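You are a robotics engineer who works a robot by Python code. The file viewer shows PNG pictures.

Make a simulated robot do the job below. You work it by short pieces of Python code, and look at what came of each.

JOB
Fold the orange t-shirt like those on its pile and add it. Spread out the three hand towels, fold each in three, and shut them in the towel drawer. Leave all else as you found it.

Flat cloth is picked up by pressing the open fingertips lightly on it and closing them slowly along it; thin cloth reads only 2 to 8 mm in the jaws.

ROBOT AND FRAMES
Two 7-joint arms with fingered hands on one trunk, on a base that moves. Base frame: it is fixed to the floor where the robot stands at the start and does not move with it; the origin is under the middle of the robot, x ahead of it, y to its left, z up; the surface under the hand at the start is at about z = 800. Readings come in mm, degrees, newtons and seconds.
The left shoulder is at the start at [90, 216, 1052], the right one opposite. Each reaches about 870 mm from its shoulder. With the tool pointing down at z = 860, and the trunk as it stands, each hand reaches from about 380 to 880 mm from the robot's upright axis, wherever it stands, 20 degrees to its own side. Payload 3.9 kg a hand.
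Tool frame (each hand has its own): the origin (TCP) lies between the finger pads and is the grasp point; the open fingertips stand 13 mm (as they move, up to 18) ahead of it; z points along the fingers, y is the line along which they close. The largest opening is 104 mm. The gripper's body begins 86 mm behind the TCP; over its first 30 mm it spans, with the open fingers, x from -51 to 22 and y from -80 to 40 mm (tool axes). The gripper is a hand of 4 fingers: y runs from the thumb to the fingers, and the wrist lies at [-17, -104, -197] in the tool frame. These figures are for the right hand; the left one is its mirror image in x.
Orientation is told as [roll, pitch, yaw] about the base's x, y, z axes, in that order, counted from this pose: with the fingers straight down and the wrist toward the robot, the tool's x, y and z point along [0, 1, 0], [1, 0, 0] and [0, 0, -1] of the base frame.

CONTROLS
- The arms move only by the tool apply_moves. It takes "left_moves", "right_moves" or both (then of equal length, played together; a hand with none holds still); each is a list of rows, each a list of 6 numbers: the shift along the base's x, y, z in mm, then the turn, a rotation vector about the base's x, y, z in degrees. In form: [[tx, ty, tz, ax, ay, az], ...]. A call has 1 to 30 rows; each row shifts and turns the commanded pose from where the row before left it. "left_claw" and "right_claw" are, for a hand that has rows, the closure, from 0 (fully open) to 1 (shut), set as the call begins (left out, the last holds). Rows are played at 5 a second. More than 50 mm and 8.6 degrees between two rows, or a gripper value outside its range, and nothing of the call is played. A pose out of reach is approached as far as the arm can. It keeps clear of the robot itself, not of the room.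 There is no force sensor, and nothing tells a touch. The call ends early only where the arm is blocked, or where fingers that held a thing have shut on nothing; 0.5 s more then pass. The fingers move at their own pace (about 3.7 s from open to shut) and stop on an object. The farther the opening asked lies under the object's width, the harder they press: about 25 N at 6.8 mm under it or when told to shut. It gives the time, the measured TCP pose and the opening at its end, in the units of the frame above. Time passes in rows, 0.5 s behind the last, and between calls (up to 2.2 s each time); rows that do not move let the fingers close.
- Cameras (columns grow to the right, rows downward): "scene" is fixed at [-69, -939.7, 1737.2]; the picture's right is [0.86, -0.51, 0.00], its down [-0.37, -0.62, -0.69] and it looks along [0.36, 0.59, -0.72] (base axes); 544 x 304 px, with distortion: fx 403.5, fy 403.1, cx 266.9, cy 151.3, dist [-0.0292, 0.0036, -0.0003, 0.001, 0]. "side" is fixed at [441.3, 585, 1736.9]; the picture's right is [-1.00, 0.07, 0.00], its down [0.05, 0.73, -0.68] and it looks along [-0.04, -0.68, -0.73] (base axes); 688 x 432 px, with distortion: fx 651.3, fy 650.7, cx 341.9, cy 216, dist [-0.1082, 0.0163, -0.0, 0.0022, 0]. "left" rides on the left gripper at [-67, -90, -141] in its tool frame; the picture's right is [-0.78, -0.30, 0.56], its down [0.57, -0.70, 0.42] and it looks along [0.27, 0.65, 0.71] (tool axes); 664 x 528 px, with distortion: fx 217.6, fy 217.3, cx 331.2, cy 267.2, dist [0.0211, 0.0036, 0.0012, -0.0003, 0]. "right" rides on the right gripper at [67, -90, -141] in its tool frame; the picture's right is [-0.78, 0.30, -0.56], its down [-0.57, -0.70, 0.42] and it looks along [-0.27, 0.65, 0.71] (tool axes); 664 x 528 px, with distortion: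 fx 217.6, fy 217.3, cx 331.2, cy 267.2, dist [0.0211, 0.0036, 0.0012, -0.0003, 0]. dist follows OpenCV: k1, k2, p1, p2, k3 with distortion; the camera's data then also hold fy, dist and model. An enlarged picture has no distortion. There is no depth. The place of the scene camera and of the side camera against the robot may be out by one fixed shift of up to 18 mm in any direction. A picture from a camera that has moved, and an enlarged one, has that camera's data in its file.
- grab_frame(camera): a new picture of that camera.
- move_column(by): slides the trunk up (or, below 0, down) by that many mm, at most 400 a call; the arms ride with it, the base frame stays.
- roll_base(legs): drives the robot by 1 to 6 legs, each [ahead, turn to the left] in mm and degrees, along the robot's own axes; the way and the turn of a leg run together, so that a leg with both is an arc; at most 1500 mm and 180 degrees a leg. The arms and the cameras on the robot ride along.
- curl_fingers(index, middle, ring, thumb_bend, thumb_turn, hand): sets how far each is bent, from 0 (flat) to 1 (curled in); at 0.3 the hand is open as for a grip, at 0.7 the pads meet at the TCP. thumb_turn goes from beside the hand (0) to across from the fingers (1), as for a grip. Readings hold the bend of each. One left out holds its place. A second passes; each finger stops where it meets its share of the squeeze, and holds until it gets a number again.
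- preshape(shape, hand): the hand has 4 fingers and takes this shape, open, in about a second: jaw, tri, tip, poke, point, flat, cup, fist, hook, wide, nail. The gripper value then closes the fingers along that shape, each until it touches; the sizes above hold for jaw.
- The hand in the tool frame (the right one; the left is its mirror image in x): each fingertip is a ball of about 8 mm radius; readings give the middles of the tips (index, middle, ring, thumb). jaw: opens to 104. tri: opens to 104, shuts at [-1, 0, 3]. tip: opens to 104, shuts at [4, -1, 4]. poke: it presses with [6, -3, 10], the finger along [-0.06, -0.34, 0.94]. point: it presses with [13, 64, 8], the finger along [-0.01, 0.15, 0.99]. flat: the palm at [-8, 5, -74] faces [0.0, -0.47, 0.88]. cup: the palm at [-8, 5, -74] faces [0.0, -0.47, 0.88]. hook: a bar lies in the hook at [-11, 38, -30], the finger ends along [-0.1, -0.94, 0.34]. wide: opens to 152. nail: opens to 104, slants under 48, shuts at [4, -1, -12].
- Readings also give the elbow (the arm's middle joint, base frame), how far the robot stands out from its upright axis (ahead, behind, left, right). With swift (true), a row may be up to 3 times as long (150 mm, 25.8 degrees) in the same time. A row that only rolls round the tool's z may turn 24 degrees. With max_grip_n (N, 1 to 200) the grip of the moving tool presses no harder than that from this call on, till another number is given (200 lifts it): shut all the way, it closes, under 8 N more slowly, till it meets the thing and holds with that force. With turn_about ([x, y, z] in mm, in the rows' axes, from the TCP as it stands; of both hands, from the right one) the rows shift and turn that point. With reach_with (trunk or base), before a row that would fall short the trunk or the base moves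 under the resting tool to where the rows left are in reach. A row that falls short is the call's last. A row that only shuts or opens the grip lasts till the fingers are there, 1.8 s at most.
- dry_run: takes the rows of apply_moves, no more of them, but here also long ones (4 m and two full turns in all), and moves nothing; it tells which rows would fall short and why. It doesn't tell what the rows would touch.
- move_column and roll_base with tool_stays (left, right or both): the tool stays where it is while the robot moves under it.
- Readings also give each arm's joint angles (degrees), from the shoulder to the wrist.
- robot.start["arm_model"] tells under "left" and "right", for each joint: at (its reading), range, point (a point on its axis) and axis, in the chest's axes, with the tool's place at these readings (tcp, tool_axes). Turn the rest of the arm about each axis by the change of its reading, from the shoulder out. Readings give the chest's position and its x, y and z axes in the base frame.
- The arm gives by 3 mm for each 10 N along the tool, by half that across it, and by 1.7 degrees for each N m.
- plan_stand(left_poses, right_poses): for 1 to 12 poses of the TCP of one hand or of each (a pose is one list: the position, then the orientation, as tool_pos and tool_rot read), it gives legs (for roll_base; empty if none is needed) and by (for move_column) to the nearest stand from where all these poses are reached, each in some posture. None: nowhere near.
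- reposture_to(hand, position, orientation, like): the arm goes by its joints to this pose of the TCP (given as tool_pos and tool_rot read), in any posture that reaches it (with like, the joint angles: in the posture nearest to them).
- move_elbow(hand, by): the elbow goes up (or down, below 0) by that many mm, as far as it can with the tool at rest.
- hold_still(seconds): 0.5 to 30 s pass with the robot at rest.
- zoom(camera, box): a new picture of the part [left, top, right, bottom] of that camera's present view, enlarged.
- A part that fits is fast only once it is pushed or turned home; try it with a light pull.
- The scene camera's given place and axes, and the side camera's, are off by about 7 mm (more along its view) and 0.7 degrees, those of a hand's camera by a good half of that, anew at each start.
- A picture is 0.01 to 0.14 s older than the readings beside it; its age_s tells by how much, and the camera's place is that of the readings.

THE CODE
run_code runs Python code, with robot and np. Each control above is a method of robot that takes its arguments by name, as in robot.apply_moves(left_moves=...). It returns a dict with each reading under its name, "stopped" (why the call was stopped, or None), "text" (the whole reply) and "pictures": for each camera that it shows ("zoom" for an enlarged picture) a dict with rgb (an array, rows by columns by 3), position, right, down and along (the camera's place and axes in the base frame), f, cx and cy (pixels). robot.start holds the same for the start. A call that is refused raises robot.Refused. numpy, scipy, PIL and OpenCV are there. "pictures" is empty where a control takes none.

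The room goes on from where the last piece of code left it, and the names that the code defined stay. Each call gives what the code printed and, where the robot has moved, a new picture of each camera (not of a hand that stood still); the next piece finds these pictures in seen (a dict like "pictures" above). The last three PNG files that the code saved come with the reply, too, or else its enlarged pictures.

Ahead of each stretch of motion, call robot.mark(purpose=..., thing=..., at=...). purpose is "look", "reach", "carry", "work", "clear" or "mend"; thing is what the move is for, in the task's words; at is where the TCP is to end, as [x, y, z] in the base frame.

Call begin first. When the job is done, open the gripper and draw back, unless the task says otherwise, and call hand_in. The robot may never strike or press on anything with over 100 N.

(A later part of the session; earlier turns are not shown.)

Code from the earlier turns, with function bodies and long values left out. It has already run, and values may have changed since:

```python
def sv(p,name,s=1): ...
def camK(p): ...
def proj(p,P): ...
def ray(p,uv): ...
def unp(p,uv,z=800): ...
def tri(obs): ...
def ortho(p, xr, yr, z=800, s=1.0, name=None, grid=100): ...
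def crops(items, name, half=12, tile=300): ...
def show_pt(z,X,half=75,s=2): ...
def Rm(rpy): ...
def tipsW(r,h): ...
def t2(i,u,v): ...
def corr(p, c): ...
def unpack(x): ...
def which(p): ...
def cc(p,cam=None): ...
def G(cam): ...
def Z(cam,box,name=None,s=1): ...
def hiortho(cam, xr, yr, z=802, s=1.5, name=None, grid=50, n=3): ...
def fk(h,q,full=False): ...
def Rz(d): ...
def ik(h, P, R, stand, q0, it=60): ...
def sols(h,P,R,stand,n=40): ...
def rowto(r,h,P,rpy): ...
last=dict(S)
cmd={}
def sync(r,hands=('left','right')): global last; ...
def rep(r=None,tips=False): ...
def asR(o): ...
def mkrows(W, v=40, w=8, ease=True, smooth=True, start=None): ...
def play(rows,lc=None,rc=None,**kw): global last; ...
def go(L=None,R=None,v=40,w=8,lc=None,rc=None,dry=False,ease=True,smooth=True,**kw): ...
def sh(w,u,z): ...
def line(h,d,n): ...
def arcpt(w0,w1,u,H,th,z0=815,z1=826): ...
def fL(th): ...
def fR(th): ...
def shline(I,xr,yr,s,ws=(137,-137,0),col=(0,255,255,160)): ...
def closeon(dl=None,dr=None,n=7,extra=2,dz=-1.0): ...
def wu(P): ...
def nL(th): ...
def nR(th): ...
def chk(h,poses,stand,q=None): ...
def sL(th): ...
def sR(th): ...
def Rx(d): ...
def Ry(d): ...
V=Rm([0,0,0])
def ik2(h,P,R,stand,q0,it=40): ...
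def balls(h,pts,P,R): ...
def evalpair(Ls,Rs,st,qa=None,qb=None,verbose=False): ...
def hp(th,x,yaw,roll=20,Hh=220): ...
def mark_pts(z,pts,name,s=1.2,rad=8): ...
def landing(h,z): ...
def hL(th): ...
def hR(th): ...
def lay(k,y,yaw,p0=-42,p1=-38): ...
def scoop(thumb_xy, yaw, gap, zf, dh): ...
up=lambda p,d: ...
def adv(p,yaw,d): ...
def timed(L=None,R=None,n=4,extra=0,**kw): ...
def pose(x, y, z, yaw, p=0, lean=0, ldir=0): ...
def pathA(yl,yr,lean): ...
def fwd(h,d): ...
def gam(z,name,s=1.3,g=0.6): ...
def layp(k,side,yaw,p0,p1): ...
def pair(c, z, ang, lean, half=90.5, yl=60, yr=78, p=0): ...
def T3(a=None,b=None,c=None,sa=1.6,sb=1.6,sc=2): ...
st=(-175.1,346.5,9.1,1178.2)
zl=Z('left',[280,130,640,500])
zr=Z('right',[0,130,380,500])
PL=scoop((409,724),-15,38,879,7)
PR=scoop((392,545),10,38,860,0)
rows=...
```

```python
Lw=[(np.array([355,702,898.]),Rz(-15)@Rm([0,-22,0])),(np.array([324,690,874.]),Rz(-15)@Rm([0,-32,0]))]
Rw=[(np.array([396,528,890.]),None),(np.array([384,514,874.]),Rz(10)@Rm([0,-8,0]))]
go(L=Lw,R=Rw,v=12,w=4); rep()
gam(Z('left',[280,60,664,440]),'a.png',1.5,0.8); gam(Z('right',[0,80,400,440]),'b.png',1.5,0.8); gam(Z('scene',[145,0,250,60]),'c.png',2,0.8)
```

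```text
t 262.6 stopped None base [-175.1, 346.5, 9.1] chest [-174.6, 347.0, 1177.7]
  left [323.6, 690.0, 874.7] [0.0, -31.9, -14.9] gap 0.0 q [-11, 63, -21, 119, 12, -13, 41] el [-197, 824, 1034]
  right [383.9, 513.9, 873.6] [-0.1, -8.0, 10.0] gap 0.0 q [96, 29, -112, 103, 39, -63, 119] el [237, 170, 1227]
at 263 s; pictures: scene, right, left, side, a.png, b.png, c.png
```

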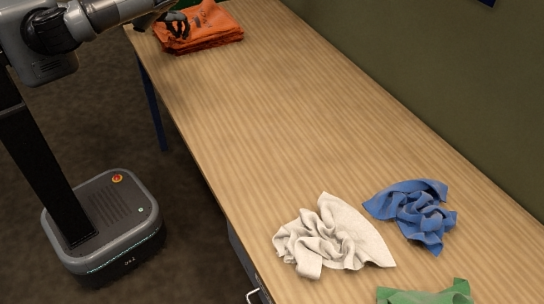

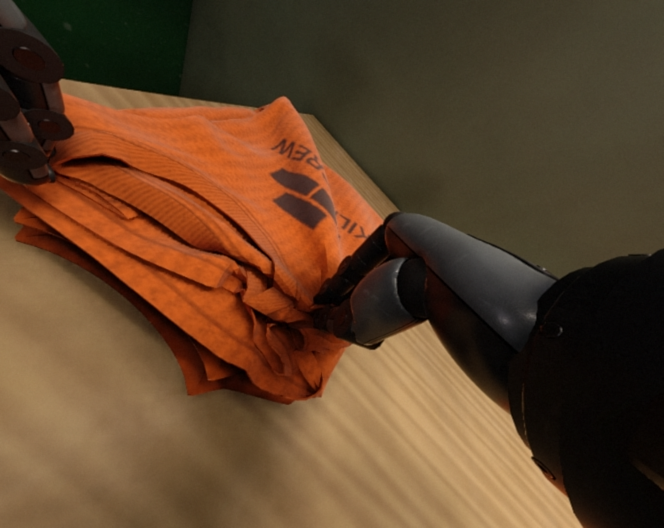

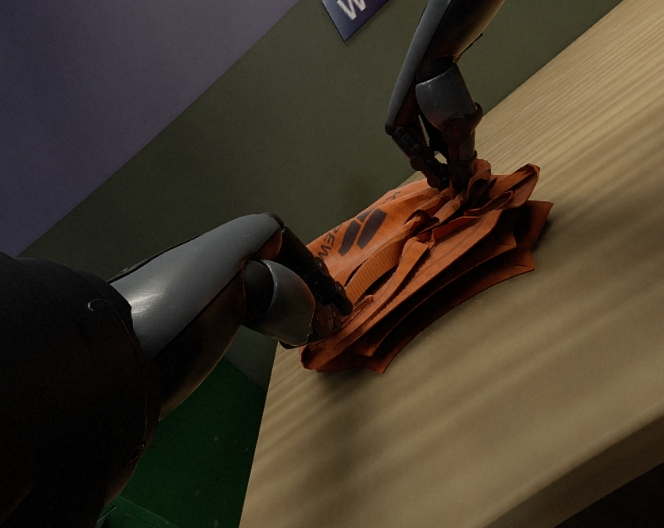

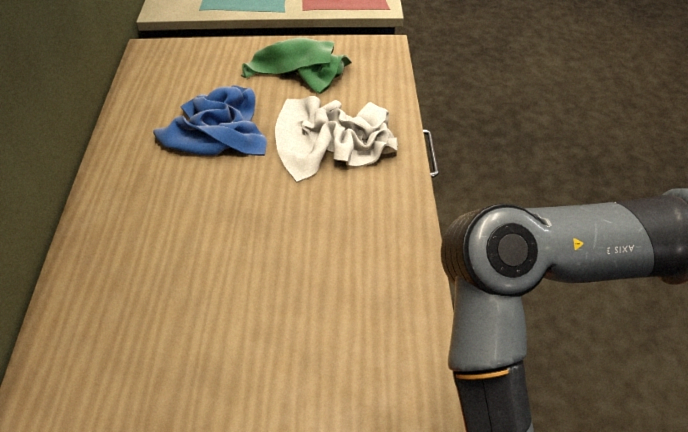

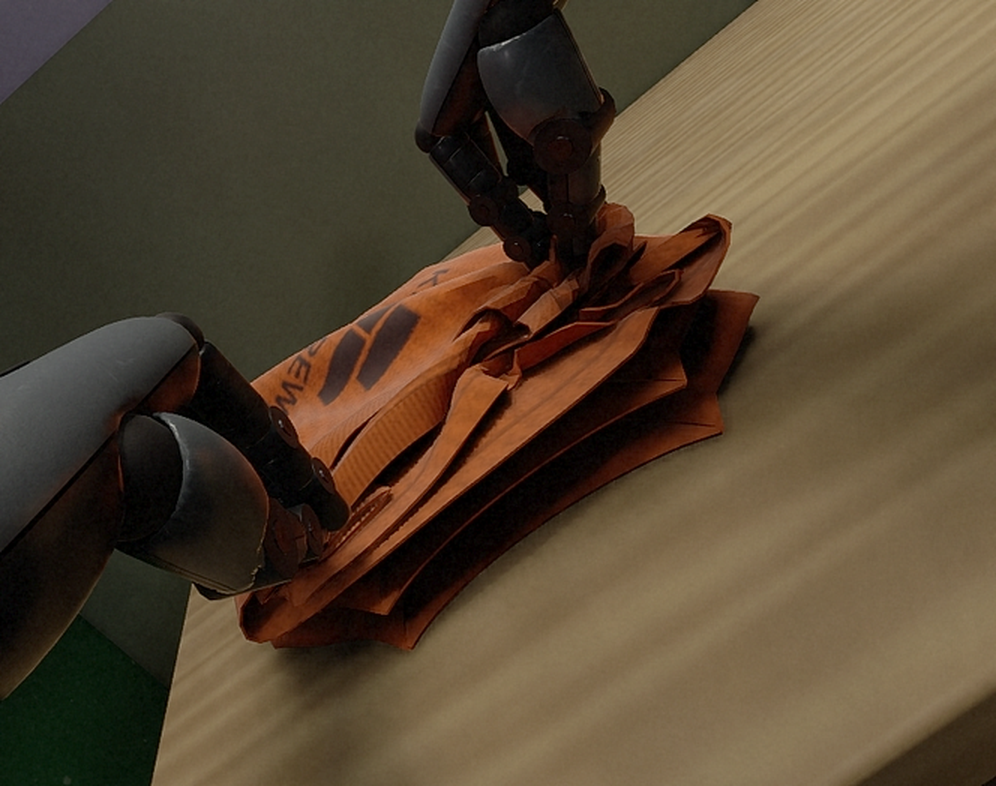

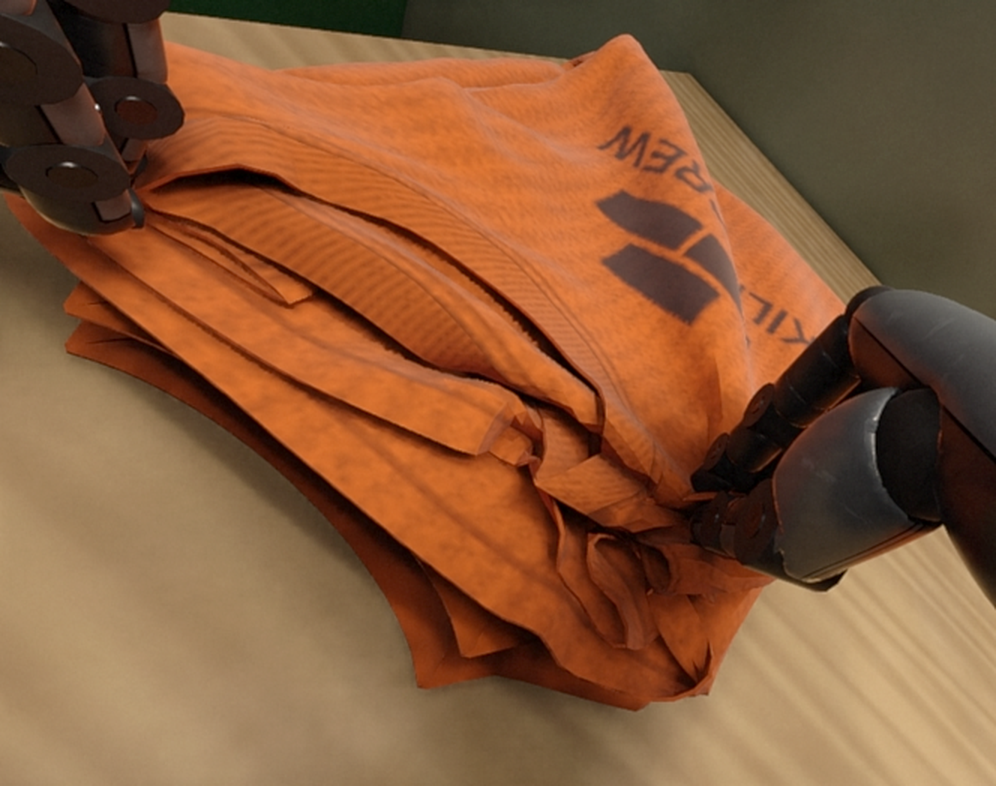

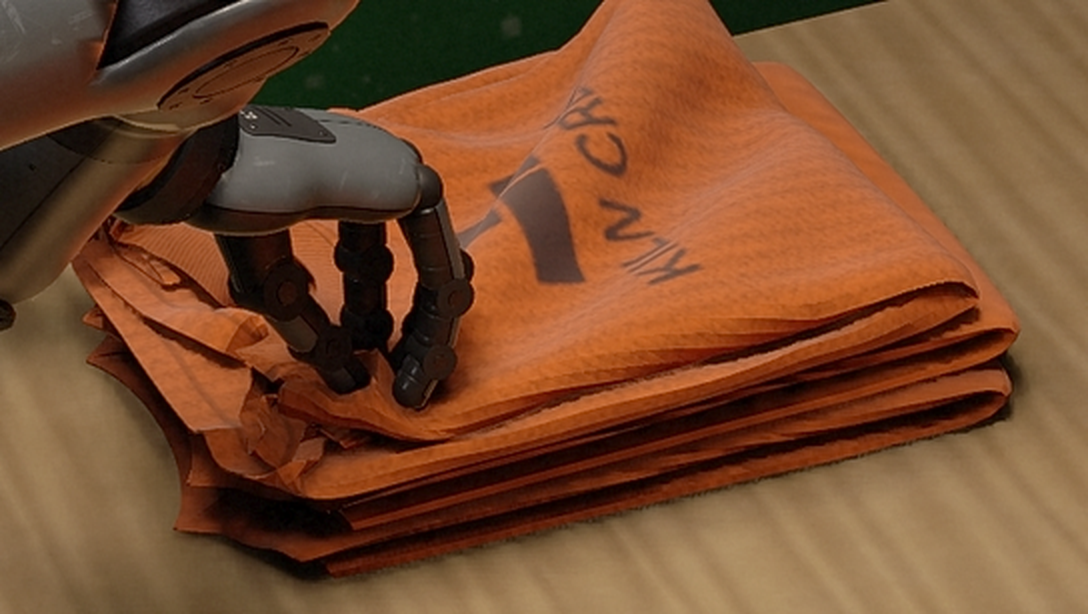

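```python
robot.mark(purpose='clear',thing='folded orange t-shirt',at=[330,700,960])
rows={'left':np.r_[line('left',[0,0,4],7)],'right':np.r_[line('right',[0,0,-6],1),line('right',fwd('right',-15),6)]}
play(rows,lc=0.68,rc=0.66)
go(L=[(cmd['left'][0]+[-25,0,25],None),pose(330,710,985,-15,-15)],R=[(cmd['right'][0]+[0,0,35],None),pose(370,515,985,10,-10)],v=20); rep()
zl=Z('left',[280,100,664,480]); zr=Z('right',[0,120,400,480]); zs=Z('scene',[145,0,250,60])
gam(zl,'a.png',1.6,0.8); gam(zr,'b.png',1.6,0.8); gam(zs,'c.png',2,0.8)
```

```text
t 266.7 stopped None base [-175.1, 346.5, 9.1] chest [-174.7, 346.9, 1178.3]
  left [329.4, 710.2, 985.4] [0.1, -14.9, -14.9] gap 34.5 q [14, 98, -28, 129, 58, -26, 38] el [-143, 867, 1216]
  right [369.7, 514.8, 984.9] [-0.2, -9.9, 10.0] gap 35.0 q [106, 36, -104, 113, 49, -69, 114] el [225, 149, 1291]
at 267 s; pictures: scene, right, left, side, a.png, b.png, c.png
```

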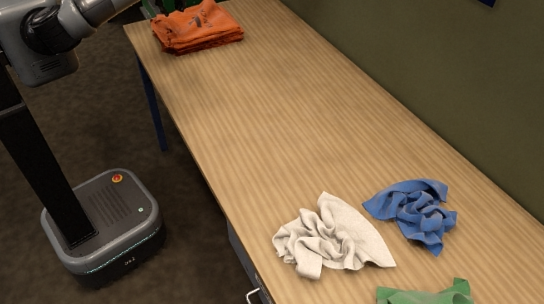

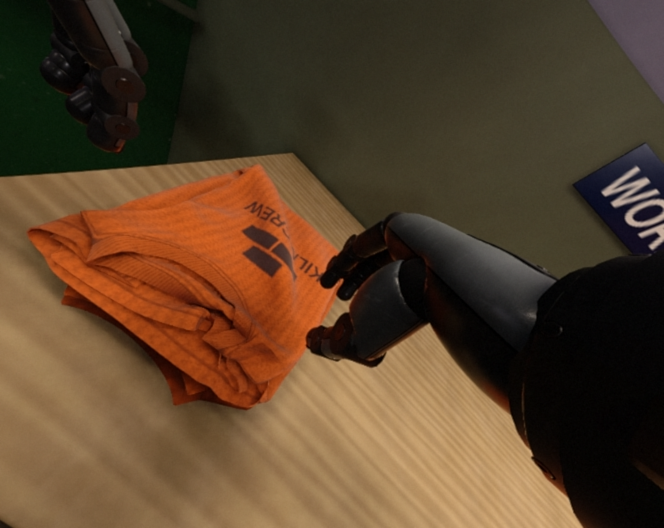

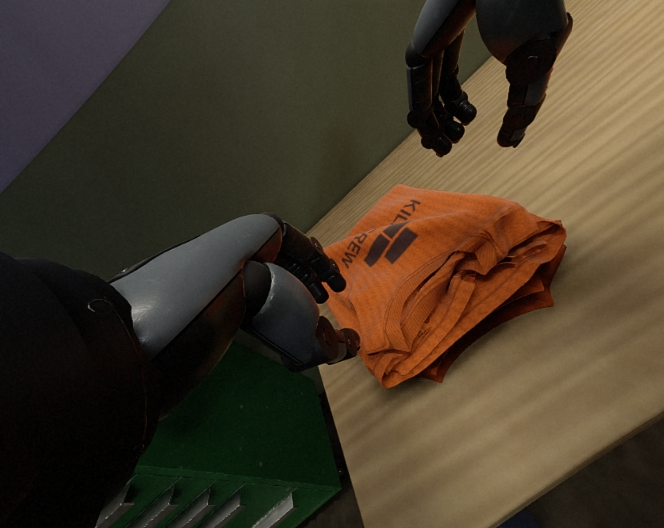

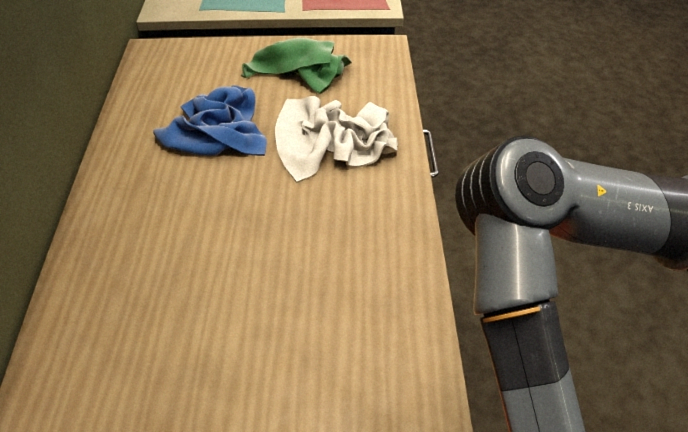

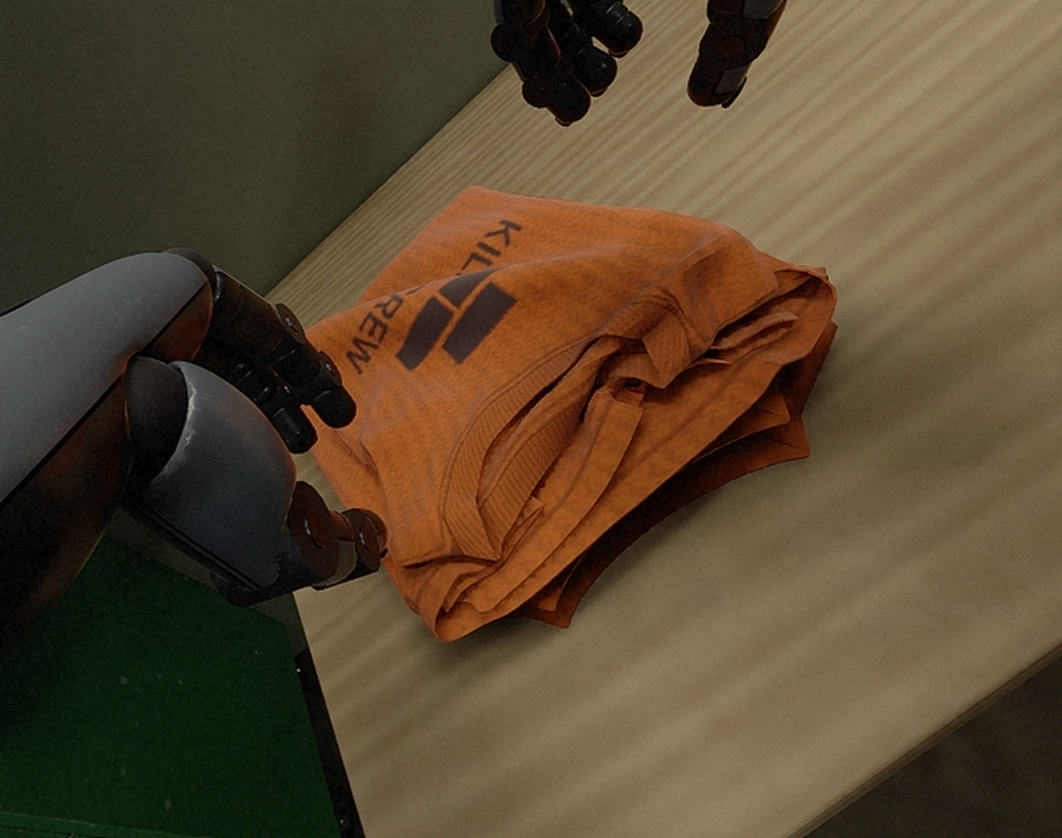

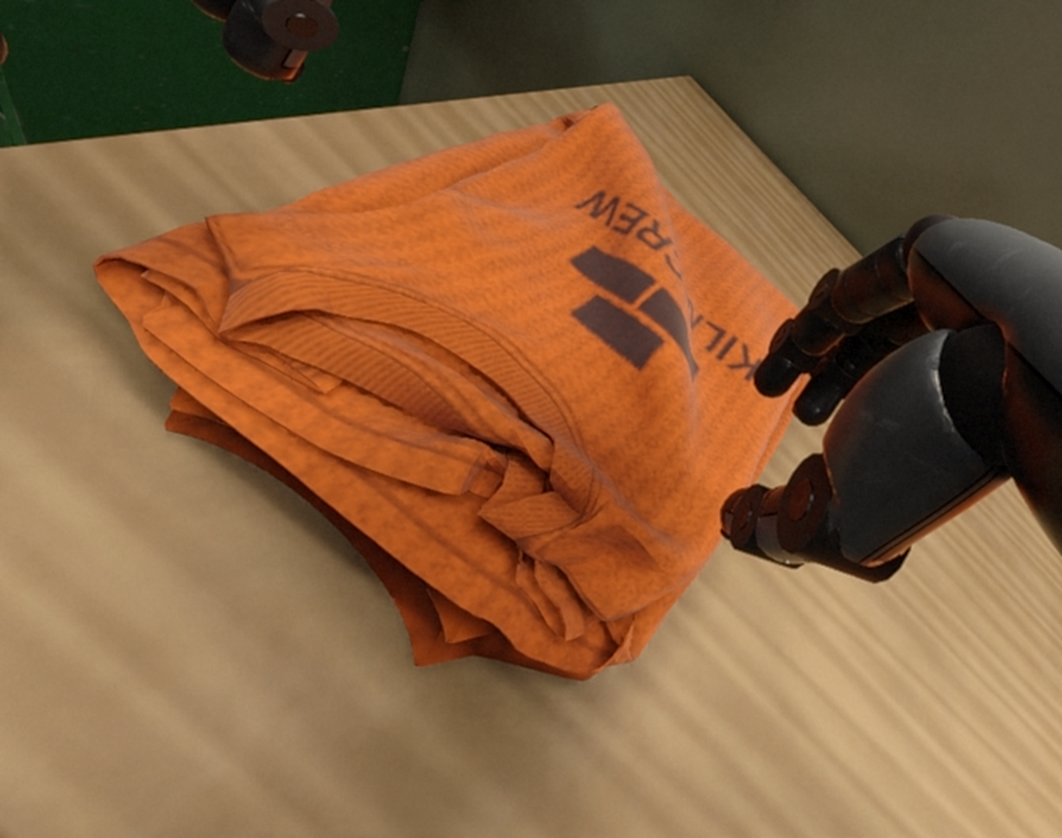

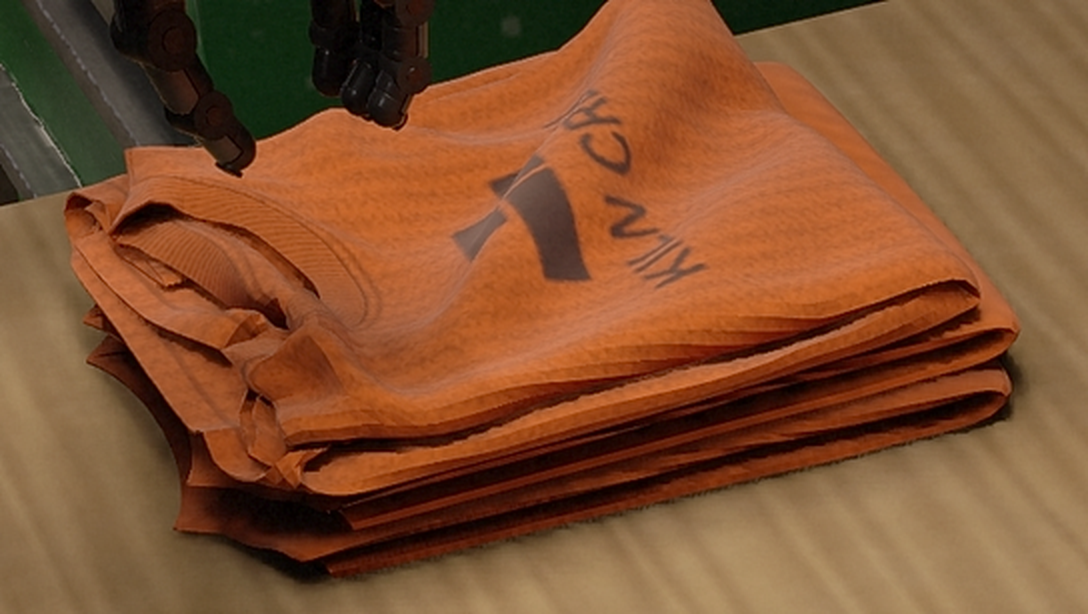

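```python
print('logo top-left',T3((408,372),(572,257),(528,157)))
print('small brick corner',T3((455,365),(571,312),(452,237)))
print('W',T3((350,372),(578,205),None))
print('K',T3((520,225),(762,378),(703,265)))
print('ridge at R',T3((385,305),(665,240),(590,105)))
print('L shoulder',T3((405,565),(207,218),(126,150)))
print('L collar tip',T3((497,560),(220,333),(112,235)))
print('R shoulder',T3((778,275),(608,618),(290,440)))
print('R fold',T3((475,187),None,(972,280)))
for z in (865,880,895,910): print(z,unp(zr,np.array([610,104])/1.6,z),unp(zs,np.array([[710,2],[608,2],[790,110]])/2,z).tolist())
hiortho('scene',(280,720),(430,800),868,2.2,'a.png',20)
```

```text
logo top-left (array([512.6, 654.9, 855.4]), [6.5, 6.6, 12.5])
small brick corner (array([470.3, 626. , 854.4]), [1.0, 1.4, 0.5])
W (array([544.2, 684.6, 862.3]), [4.0, 4.0])
K (array([529.4, 506. , 871.2]), [7.0, 3.5, 10.4])
ridge at R (array([539.6, 623.9, 893.8]), [3.2, 5.1, 3.7])
L shoulder (array([365.7, 736.1, 871.6]), [1.5, 1.4, 2.5])
L collar tip (array([341.5, 697.1, 856.5]), [1.4, 1.7, 2.8])
R shoulder (array([345.8, 500.1, 860.2]), [2.6, 3.2, 1.4])
R fold (array([639.3, 468.4, 859.5]), [2.2, 2.2])
865 [[664.6 750.8 865. ]] [[653.6, 748.1, 865.0], [613.0, 772.2, 865.0], [638.6, 635.6, 865.0]]
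880 [[639.  739.2 880. ]] [[641.1, 719.0, 880.0], [601.2, 742.6, 880.0], [626.4, 608.4, 880.0]]
895 [[613.4 727.5 895. ]] [[628.5, 689.9, 895.0], [589.3, 713.1, 895.0], [614.1, 581.2, 895.0]]
910 [[587.8 715.8 910. ]] [[616.0, 660.8, 910.0], [577.5, 683.5, 910.0], [601.8, 554.1, 910.0]]
at 267 s; pictures: a.png
```

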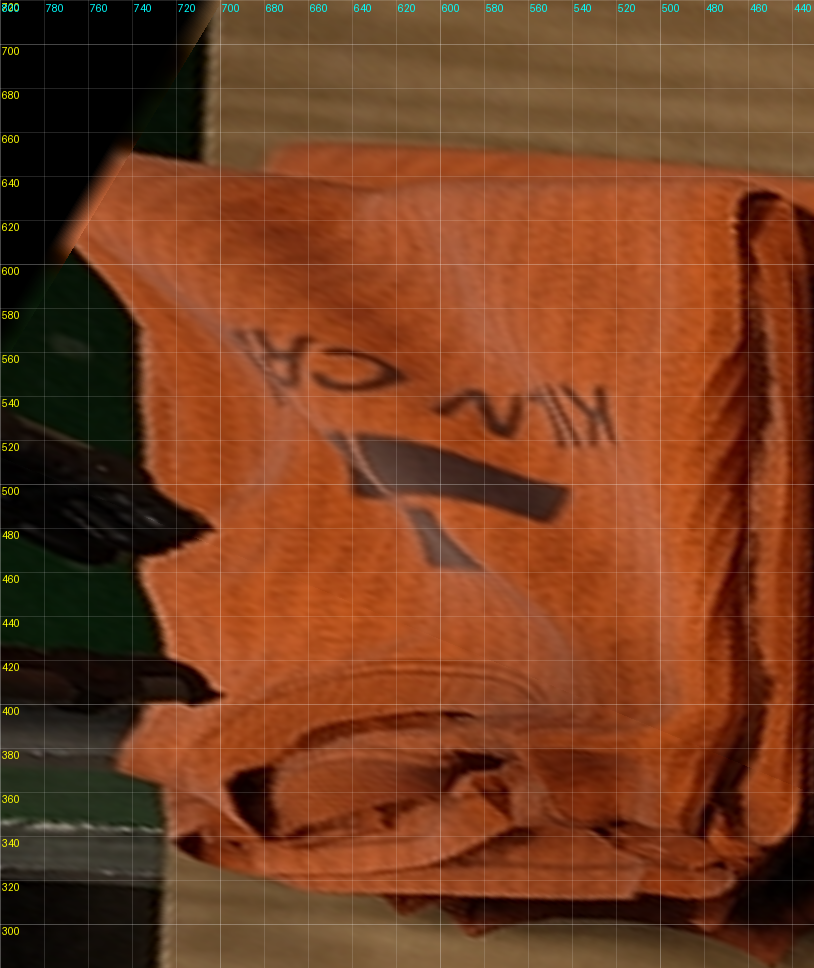

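```python
Rp=Rz(20)@Ry(-25)@Rz(-60)@V
P1=np.array([594,703,925.]);P2=np.array([602,708,866.])
print(chk('left',[(P1,Rp),(P2,Rp)],st))
Lw=[(P1,Rp),(P2,Rp)]
_=go(L=Lw,v=35,dry=True)
robot.mark(purpose='work',thing='orange t-shirt: pat the ridge flat',at=P2.tolist())
go(L=Lw,v=35,lc=0.85); rep()
gam(Z('scene',[145,0,250,60]),'b.png',2,0.8)
robot.mark(purpose='clear',thing='folded orange t-shirt',at=[560,700,950])
go(L=[(P2+[0,0,30],None),(np.array([540,700,960.]),None)],v=30); rep()
zr=Z('right',[0,120,400,480]); zs=Z('scene',[145,0,250,60]); gam(zr,'a.png',1.6,0.8); gam(zs,'c.png',2,0.8)
```

```text
l [594. 703. 925.] [ 62.  43. -52.  59.  81. -36. -39.] err 0.0 0.0 el [  98.  750. 1113.]
l [602. 708. 866.] [ 61.  35. -51.  44.  87. -33. -52.] err 0.1 0.0 el [ 115.  717. 1096.]
[ 61.47  35.35 -50.9   44.46  87.4  -33.11 -52.25]
11 rows: every row is in reach
left fingertips at the last pose, as now bent (base frame): [[616.0, 686.0, 865.0], [628.0, 700.0, 872.0], [638.0, 715.0, 883.0], [584.0, 725.0, 858.0]]
t 269.4 stopped None base [-175.1, 346.5, 9.1] chest [-175.4, 346.2, 1178.3]
  left [601.2, 707.8, 868.3] [22.2, -12.4, -42.2] gap 14.5 q [60, 35, -49, 46, 84, -34, -51] el [112, 718, 1092]
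  right [369.4, 514.6, 985.0] [-0.2, -9.9, 10.0] gap 35.0 q [106, 36, -104, 113, 49, -69, 114] el [225, 149, 1291]
t 271.2 stopped None base [-175.1, 346.5, 9.1] chest [-175.0, 346.8, 1178.4]
  left [539.9, 700.0, 960.0] [22.2, -12.2, -42.2] gap 15.0 q [55, 57, -51, 83, 72, -38, -22] el [46, 804, 1119]
  right [370.0, 514.8, 984.7] [-0.2, -9.9, 10.0] gap 35.0 q [106, 36, -104, 113, 49, -69, 114] el [225, 149, 1291]
at 271 s; pictures: scene, left, side, b.png, a.png, c.png
```

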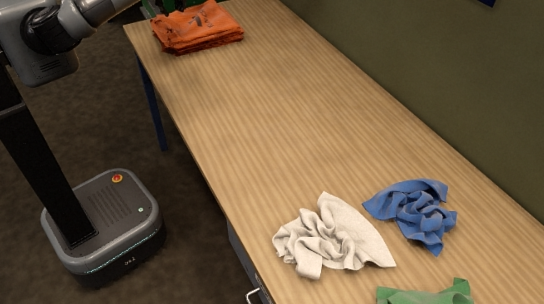

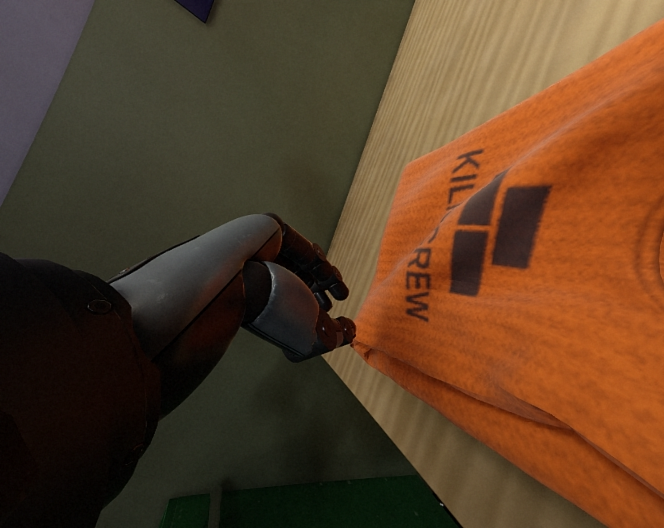

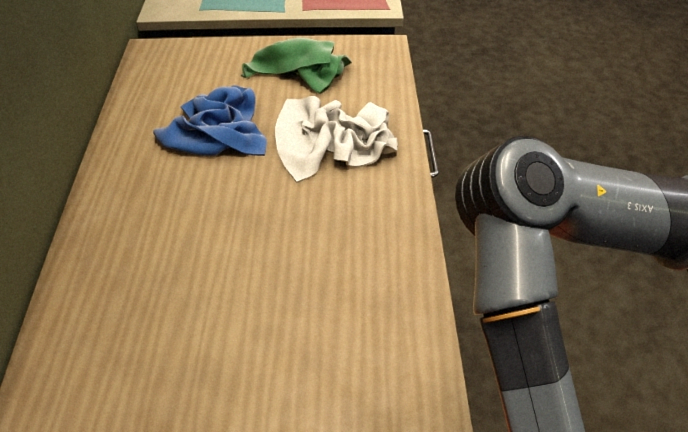

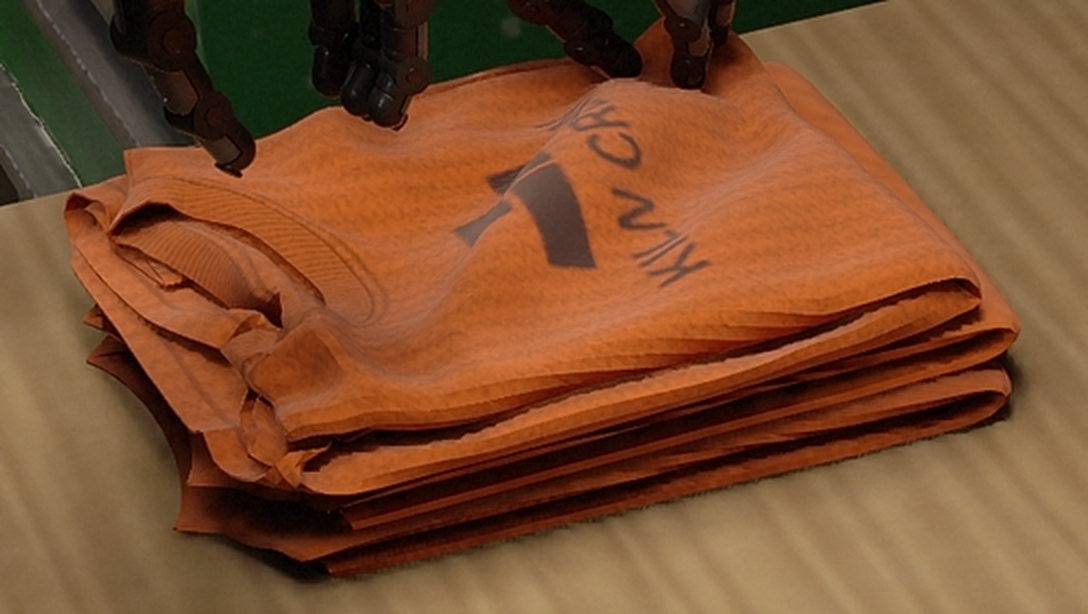

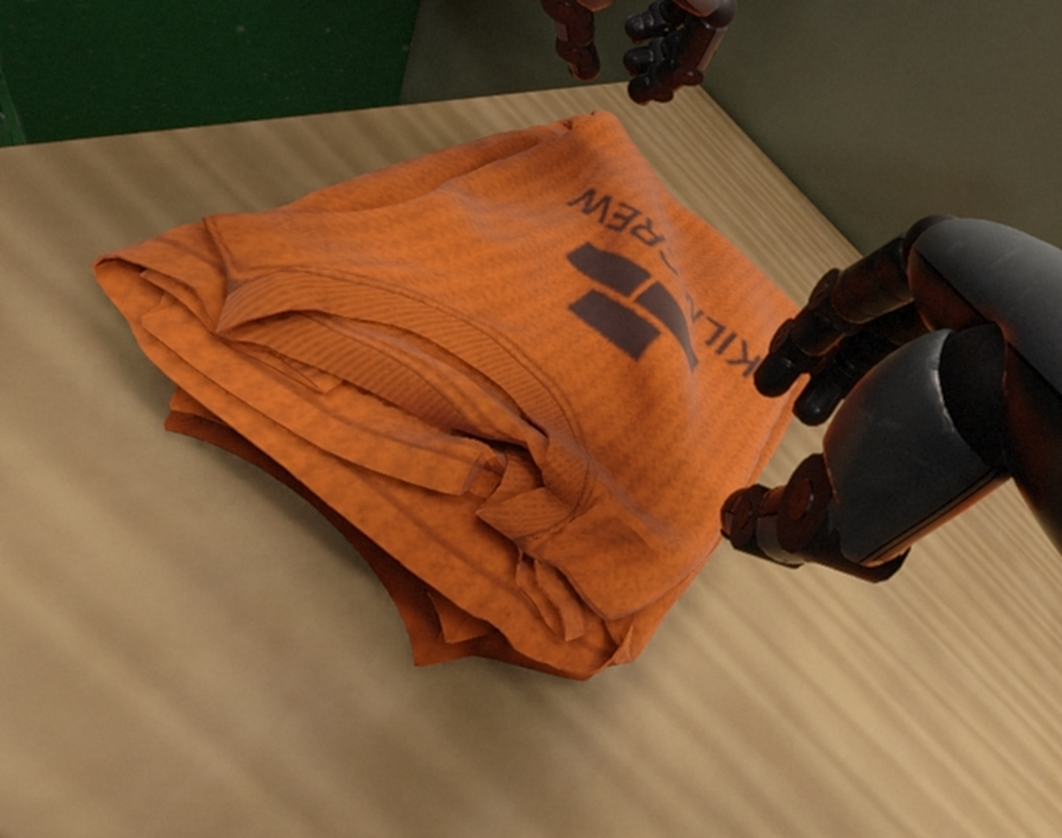

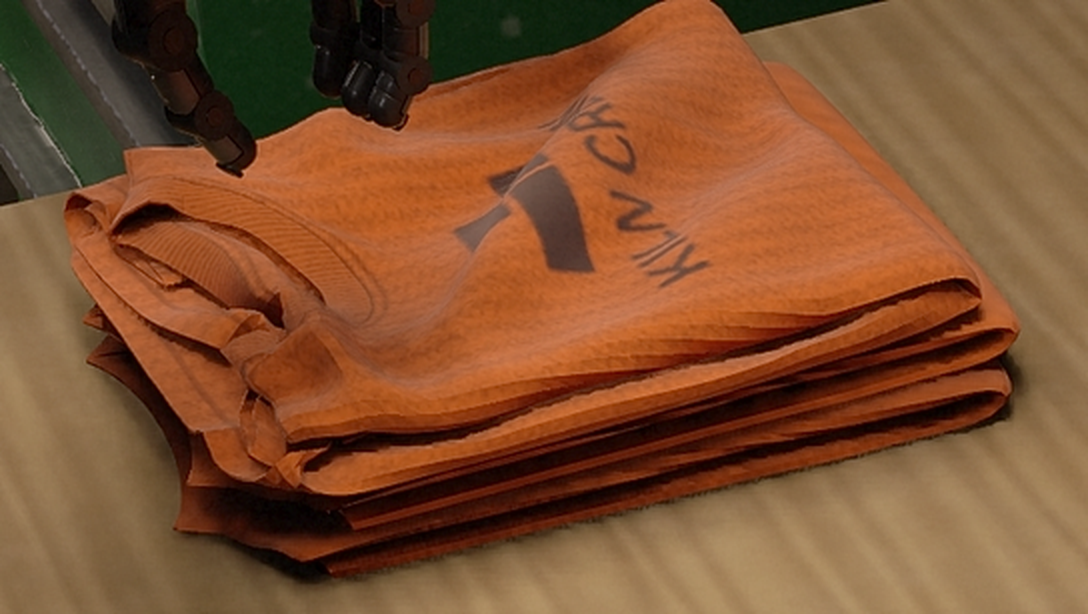

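```python
zl=Z('left',[340,110,600,400]); gam(zl,'a.png',1.6,0.8)
pl=G('left')
def T4(a,b,c=None):
    o=[(pl,np.array(a,float)),(zr,np.array(b)/1.6)]
    if c: o.append((zs,np.array(c)/2))
    return tri(o)
print(T4((551,186),(641,360),(478,250)), T4((508,187),(661,330),(507,206)), T4((527,268),(569,307),None), T4((450,293),(590,243),None),T4((456,231),(655,277),(518,185)), T4((354,342),(603,112),(695,0)))
```

```text
(array([459.9, 573.2, 874.3]), [2.3, 1.0, 3.1]) (array([476.5, 576.1, 888.6]), [1.8, 2.1, 2.9]) (array([467.2, 627.4, 858.6]), [0.5, 0.5]) (array([518.5, 654.1, 861.7]), [0.2, 0.2]) (array([501.9, 604.5, 887.4]), [4.8, 3.8, 8.4]) (array([641.9, 742.3, 867.3]), [4.4, 0.5, 3.9])
at 271 s; pictures: a.png
```

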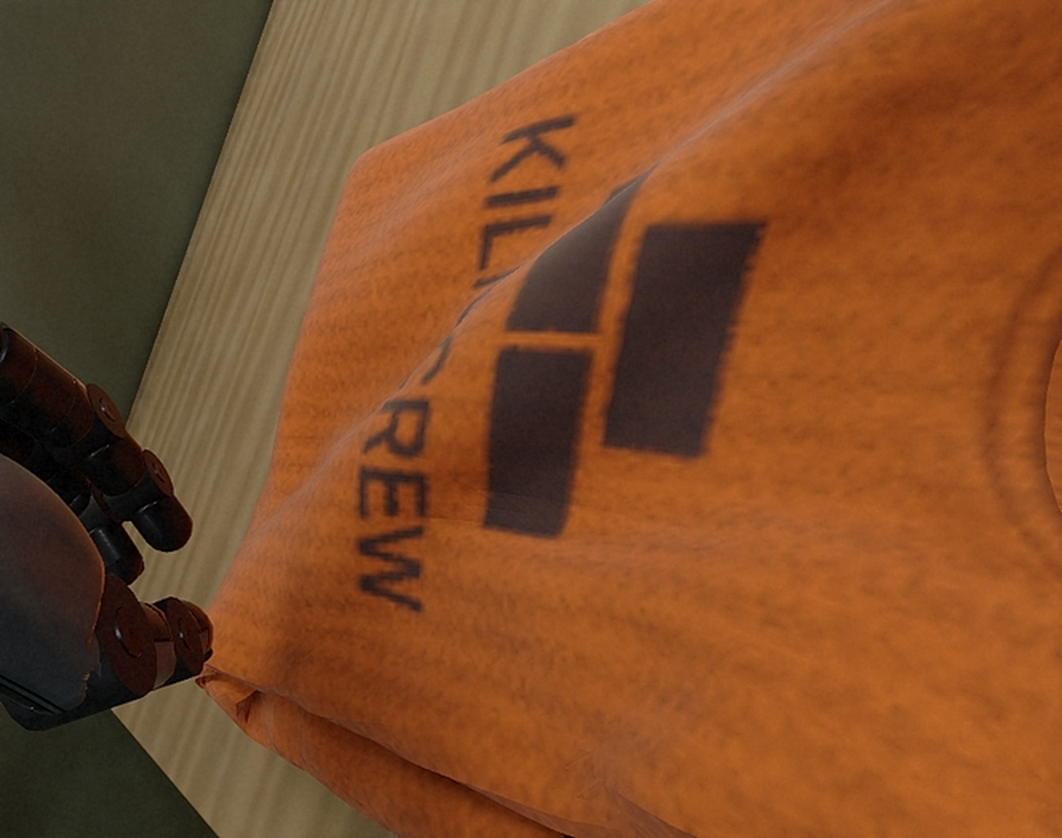

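```python
Rp2=Rz(20)@Ry(-8)@Rz(-60)@V
robot.mark(purpose='work',thing='orange t-shirt: smooth the ridge',at=[470,672,868])
go(L=[(np.array([492,652,900.]),Rp2),(np.array([486,652,868.]),Rp2)],v=25)
play({'left':line('left',[-15,20,0],4)}); print(last['left_tool_pos'],cmd['left'][0])
robot.mark(purpose='clear',thing='folded orange t-shirt',at=[430,670,960])
go(L=[(cmd['left'][0]+[0,0,30],None),pose(430,680,975,-25,-8)],v=30); rep()
zr=Z('right',[0,120,400,480]); zs=Z('scene',[145,0,250,60]); gam(zr,'a.png',1.6,0.8); gam(zs,'c.png',2,0.8)
```

```text
[470.8, 671.6, 868.6] [471. 672. 868.]
t 275.9 stopped None base [-175.1, 346.5, 9.1] chest [-174.6, 347.1, 1177.4]
  left [429.5, 679.6, 974.8] [-0.2, -8.2, -24.9] gap 13.8 q [47, 73, -46, 106, 77, -46, 8] el [-22, 847, 1146]
  right [370.3, 515.0, 984.4] [-0.2, -9.9, 10.0] gap 35.0 q [106, 36, -104, 113, 49, -69, 113] el [225, 149, 1291]
at 276 s; pictures: scene, left, side, a.png, c.png
```

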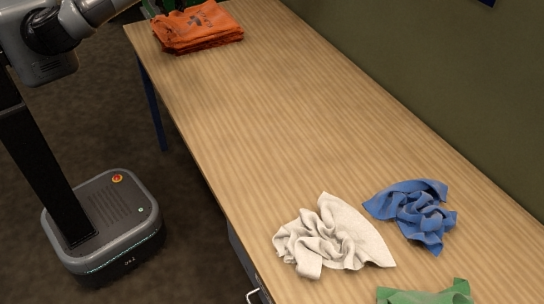

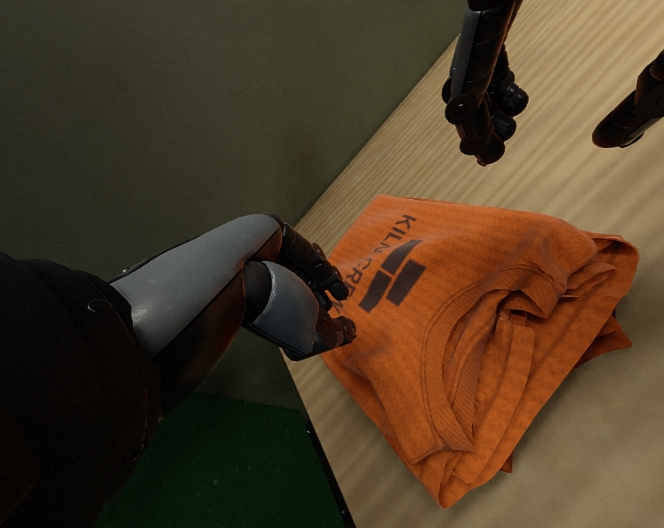

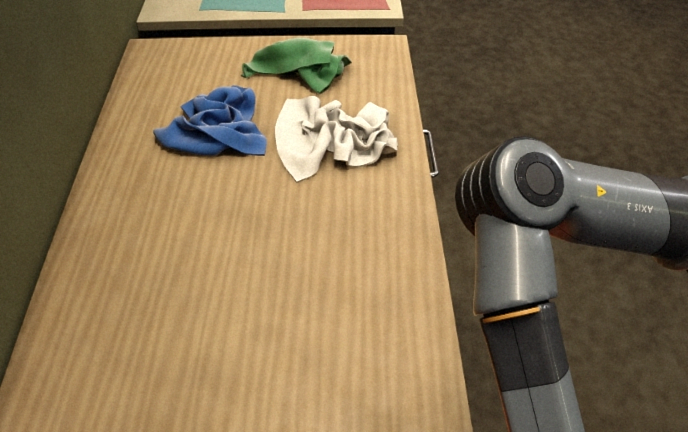

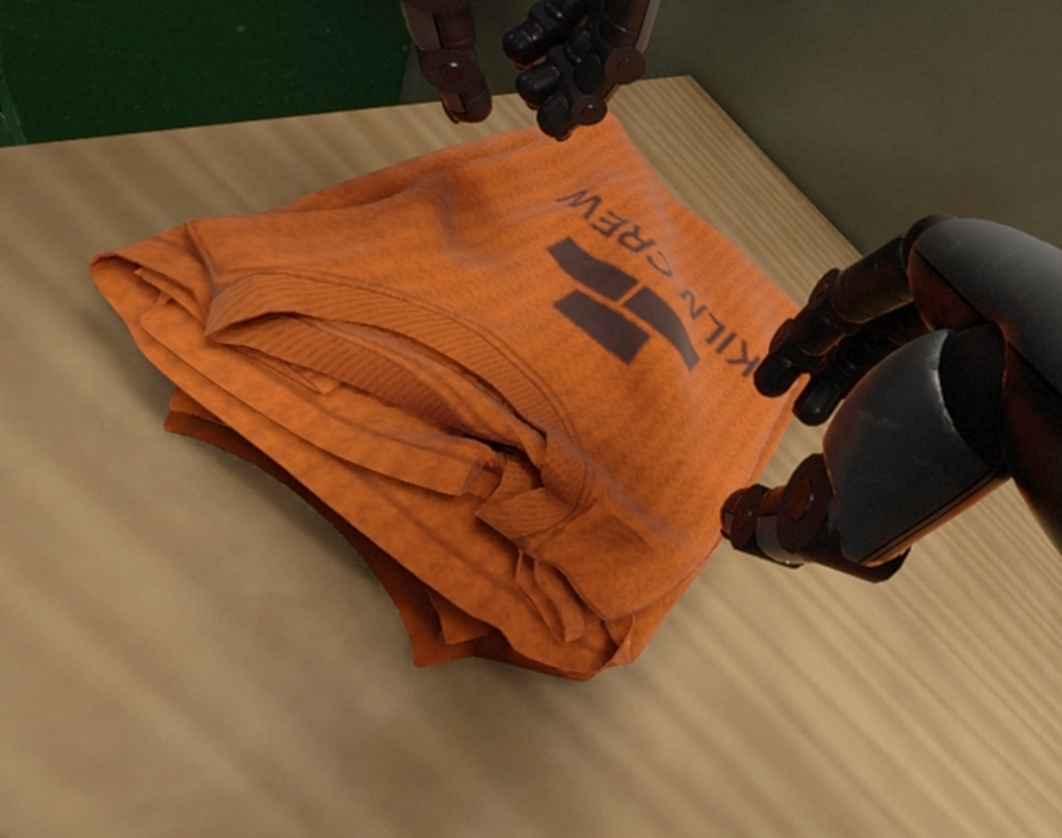

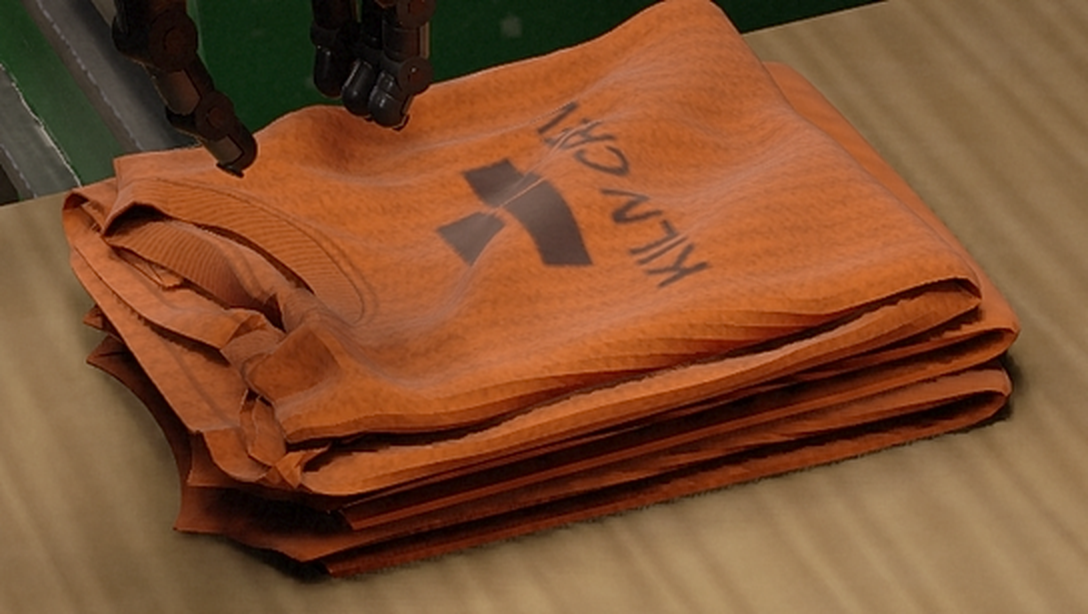

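```python
hiortho('scene',(180,860),(-1000,-340),806,1.6,'a.png',50,n=4)
hiortho('side',(180,860),(-1000,-340),806,1.6,'b.png',50,n=5)
Z('scene',[200,160,480,304],'c.png',2)
```

```text
at 276 s; pictures: a.png, b.png, c.png
```

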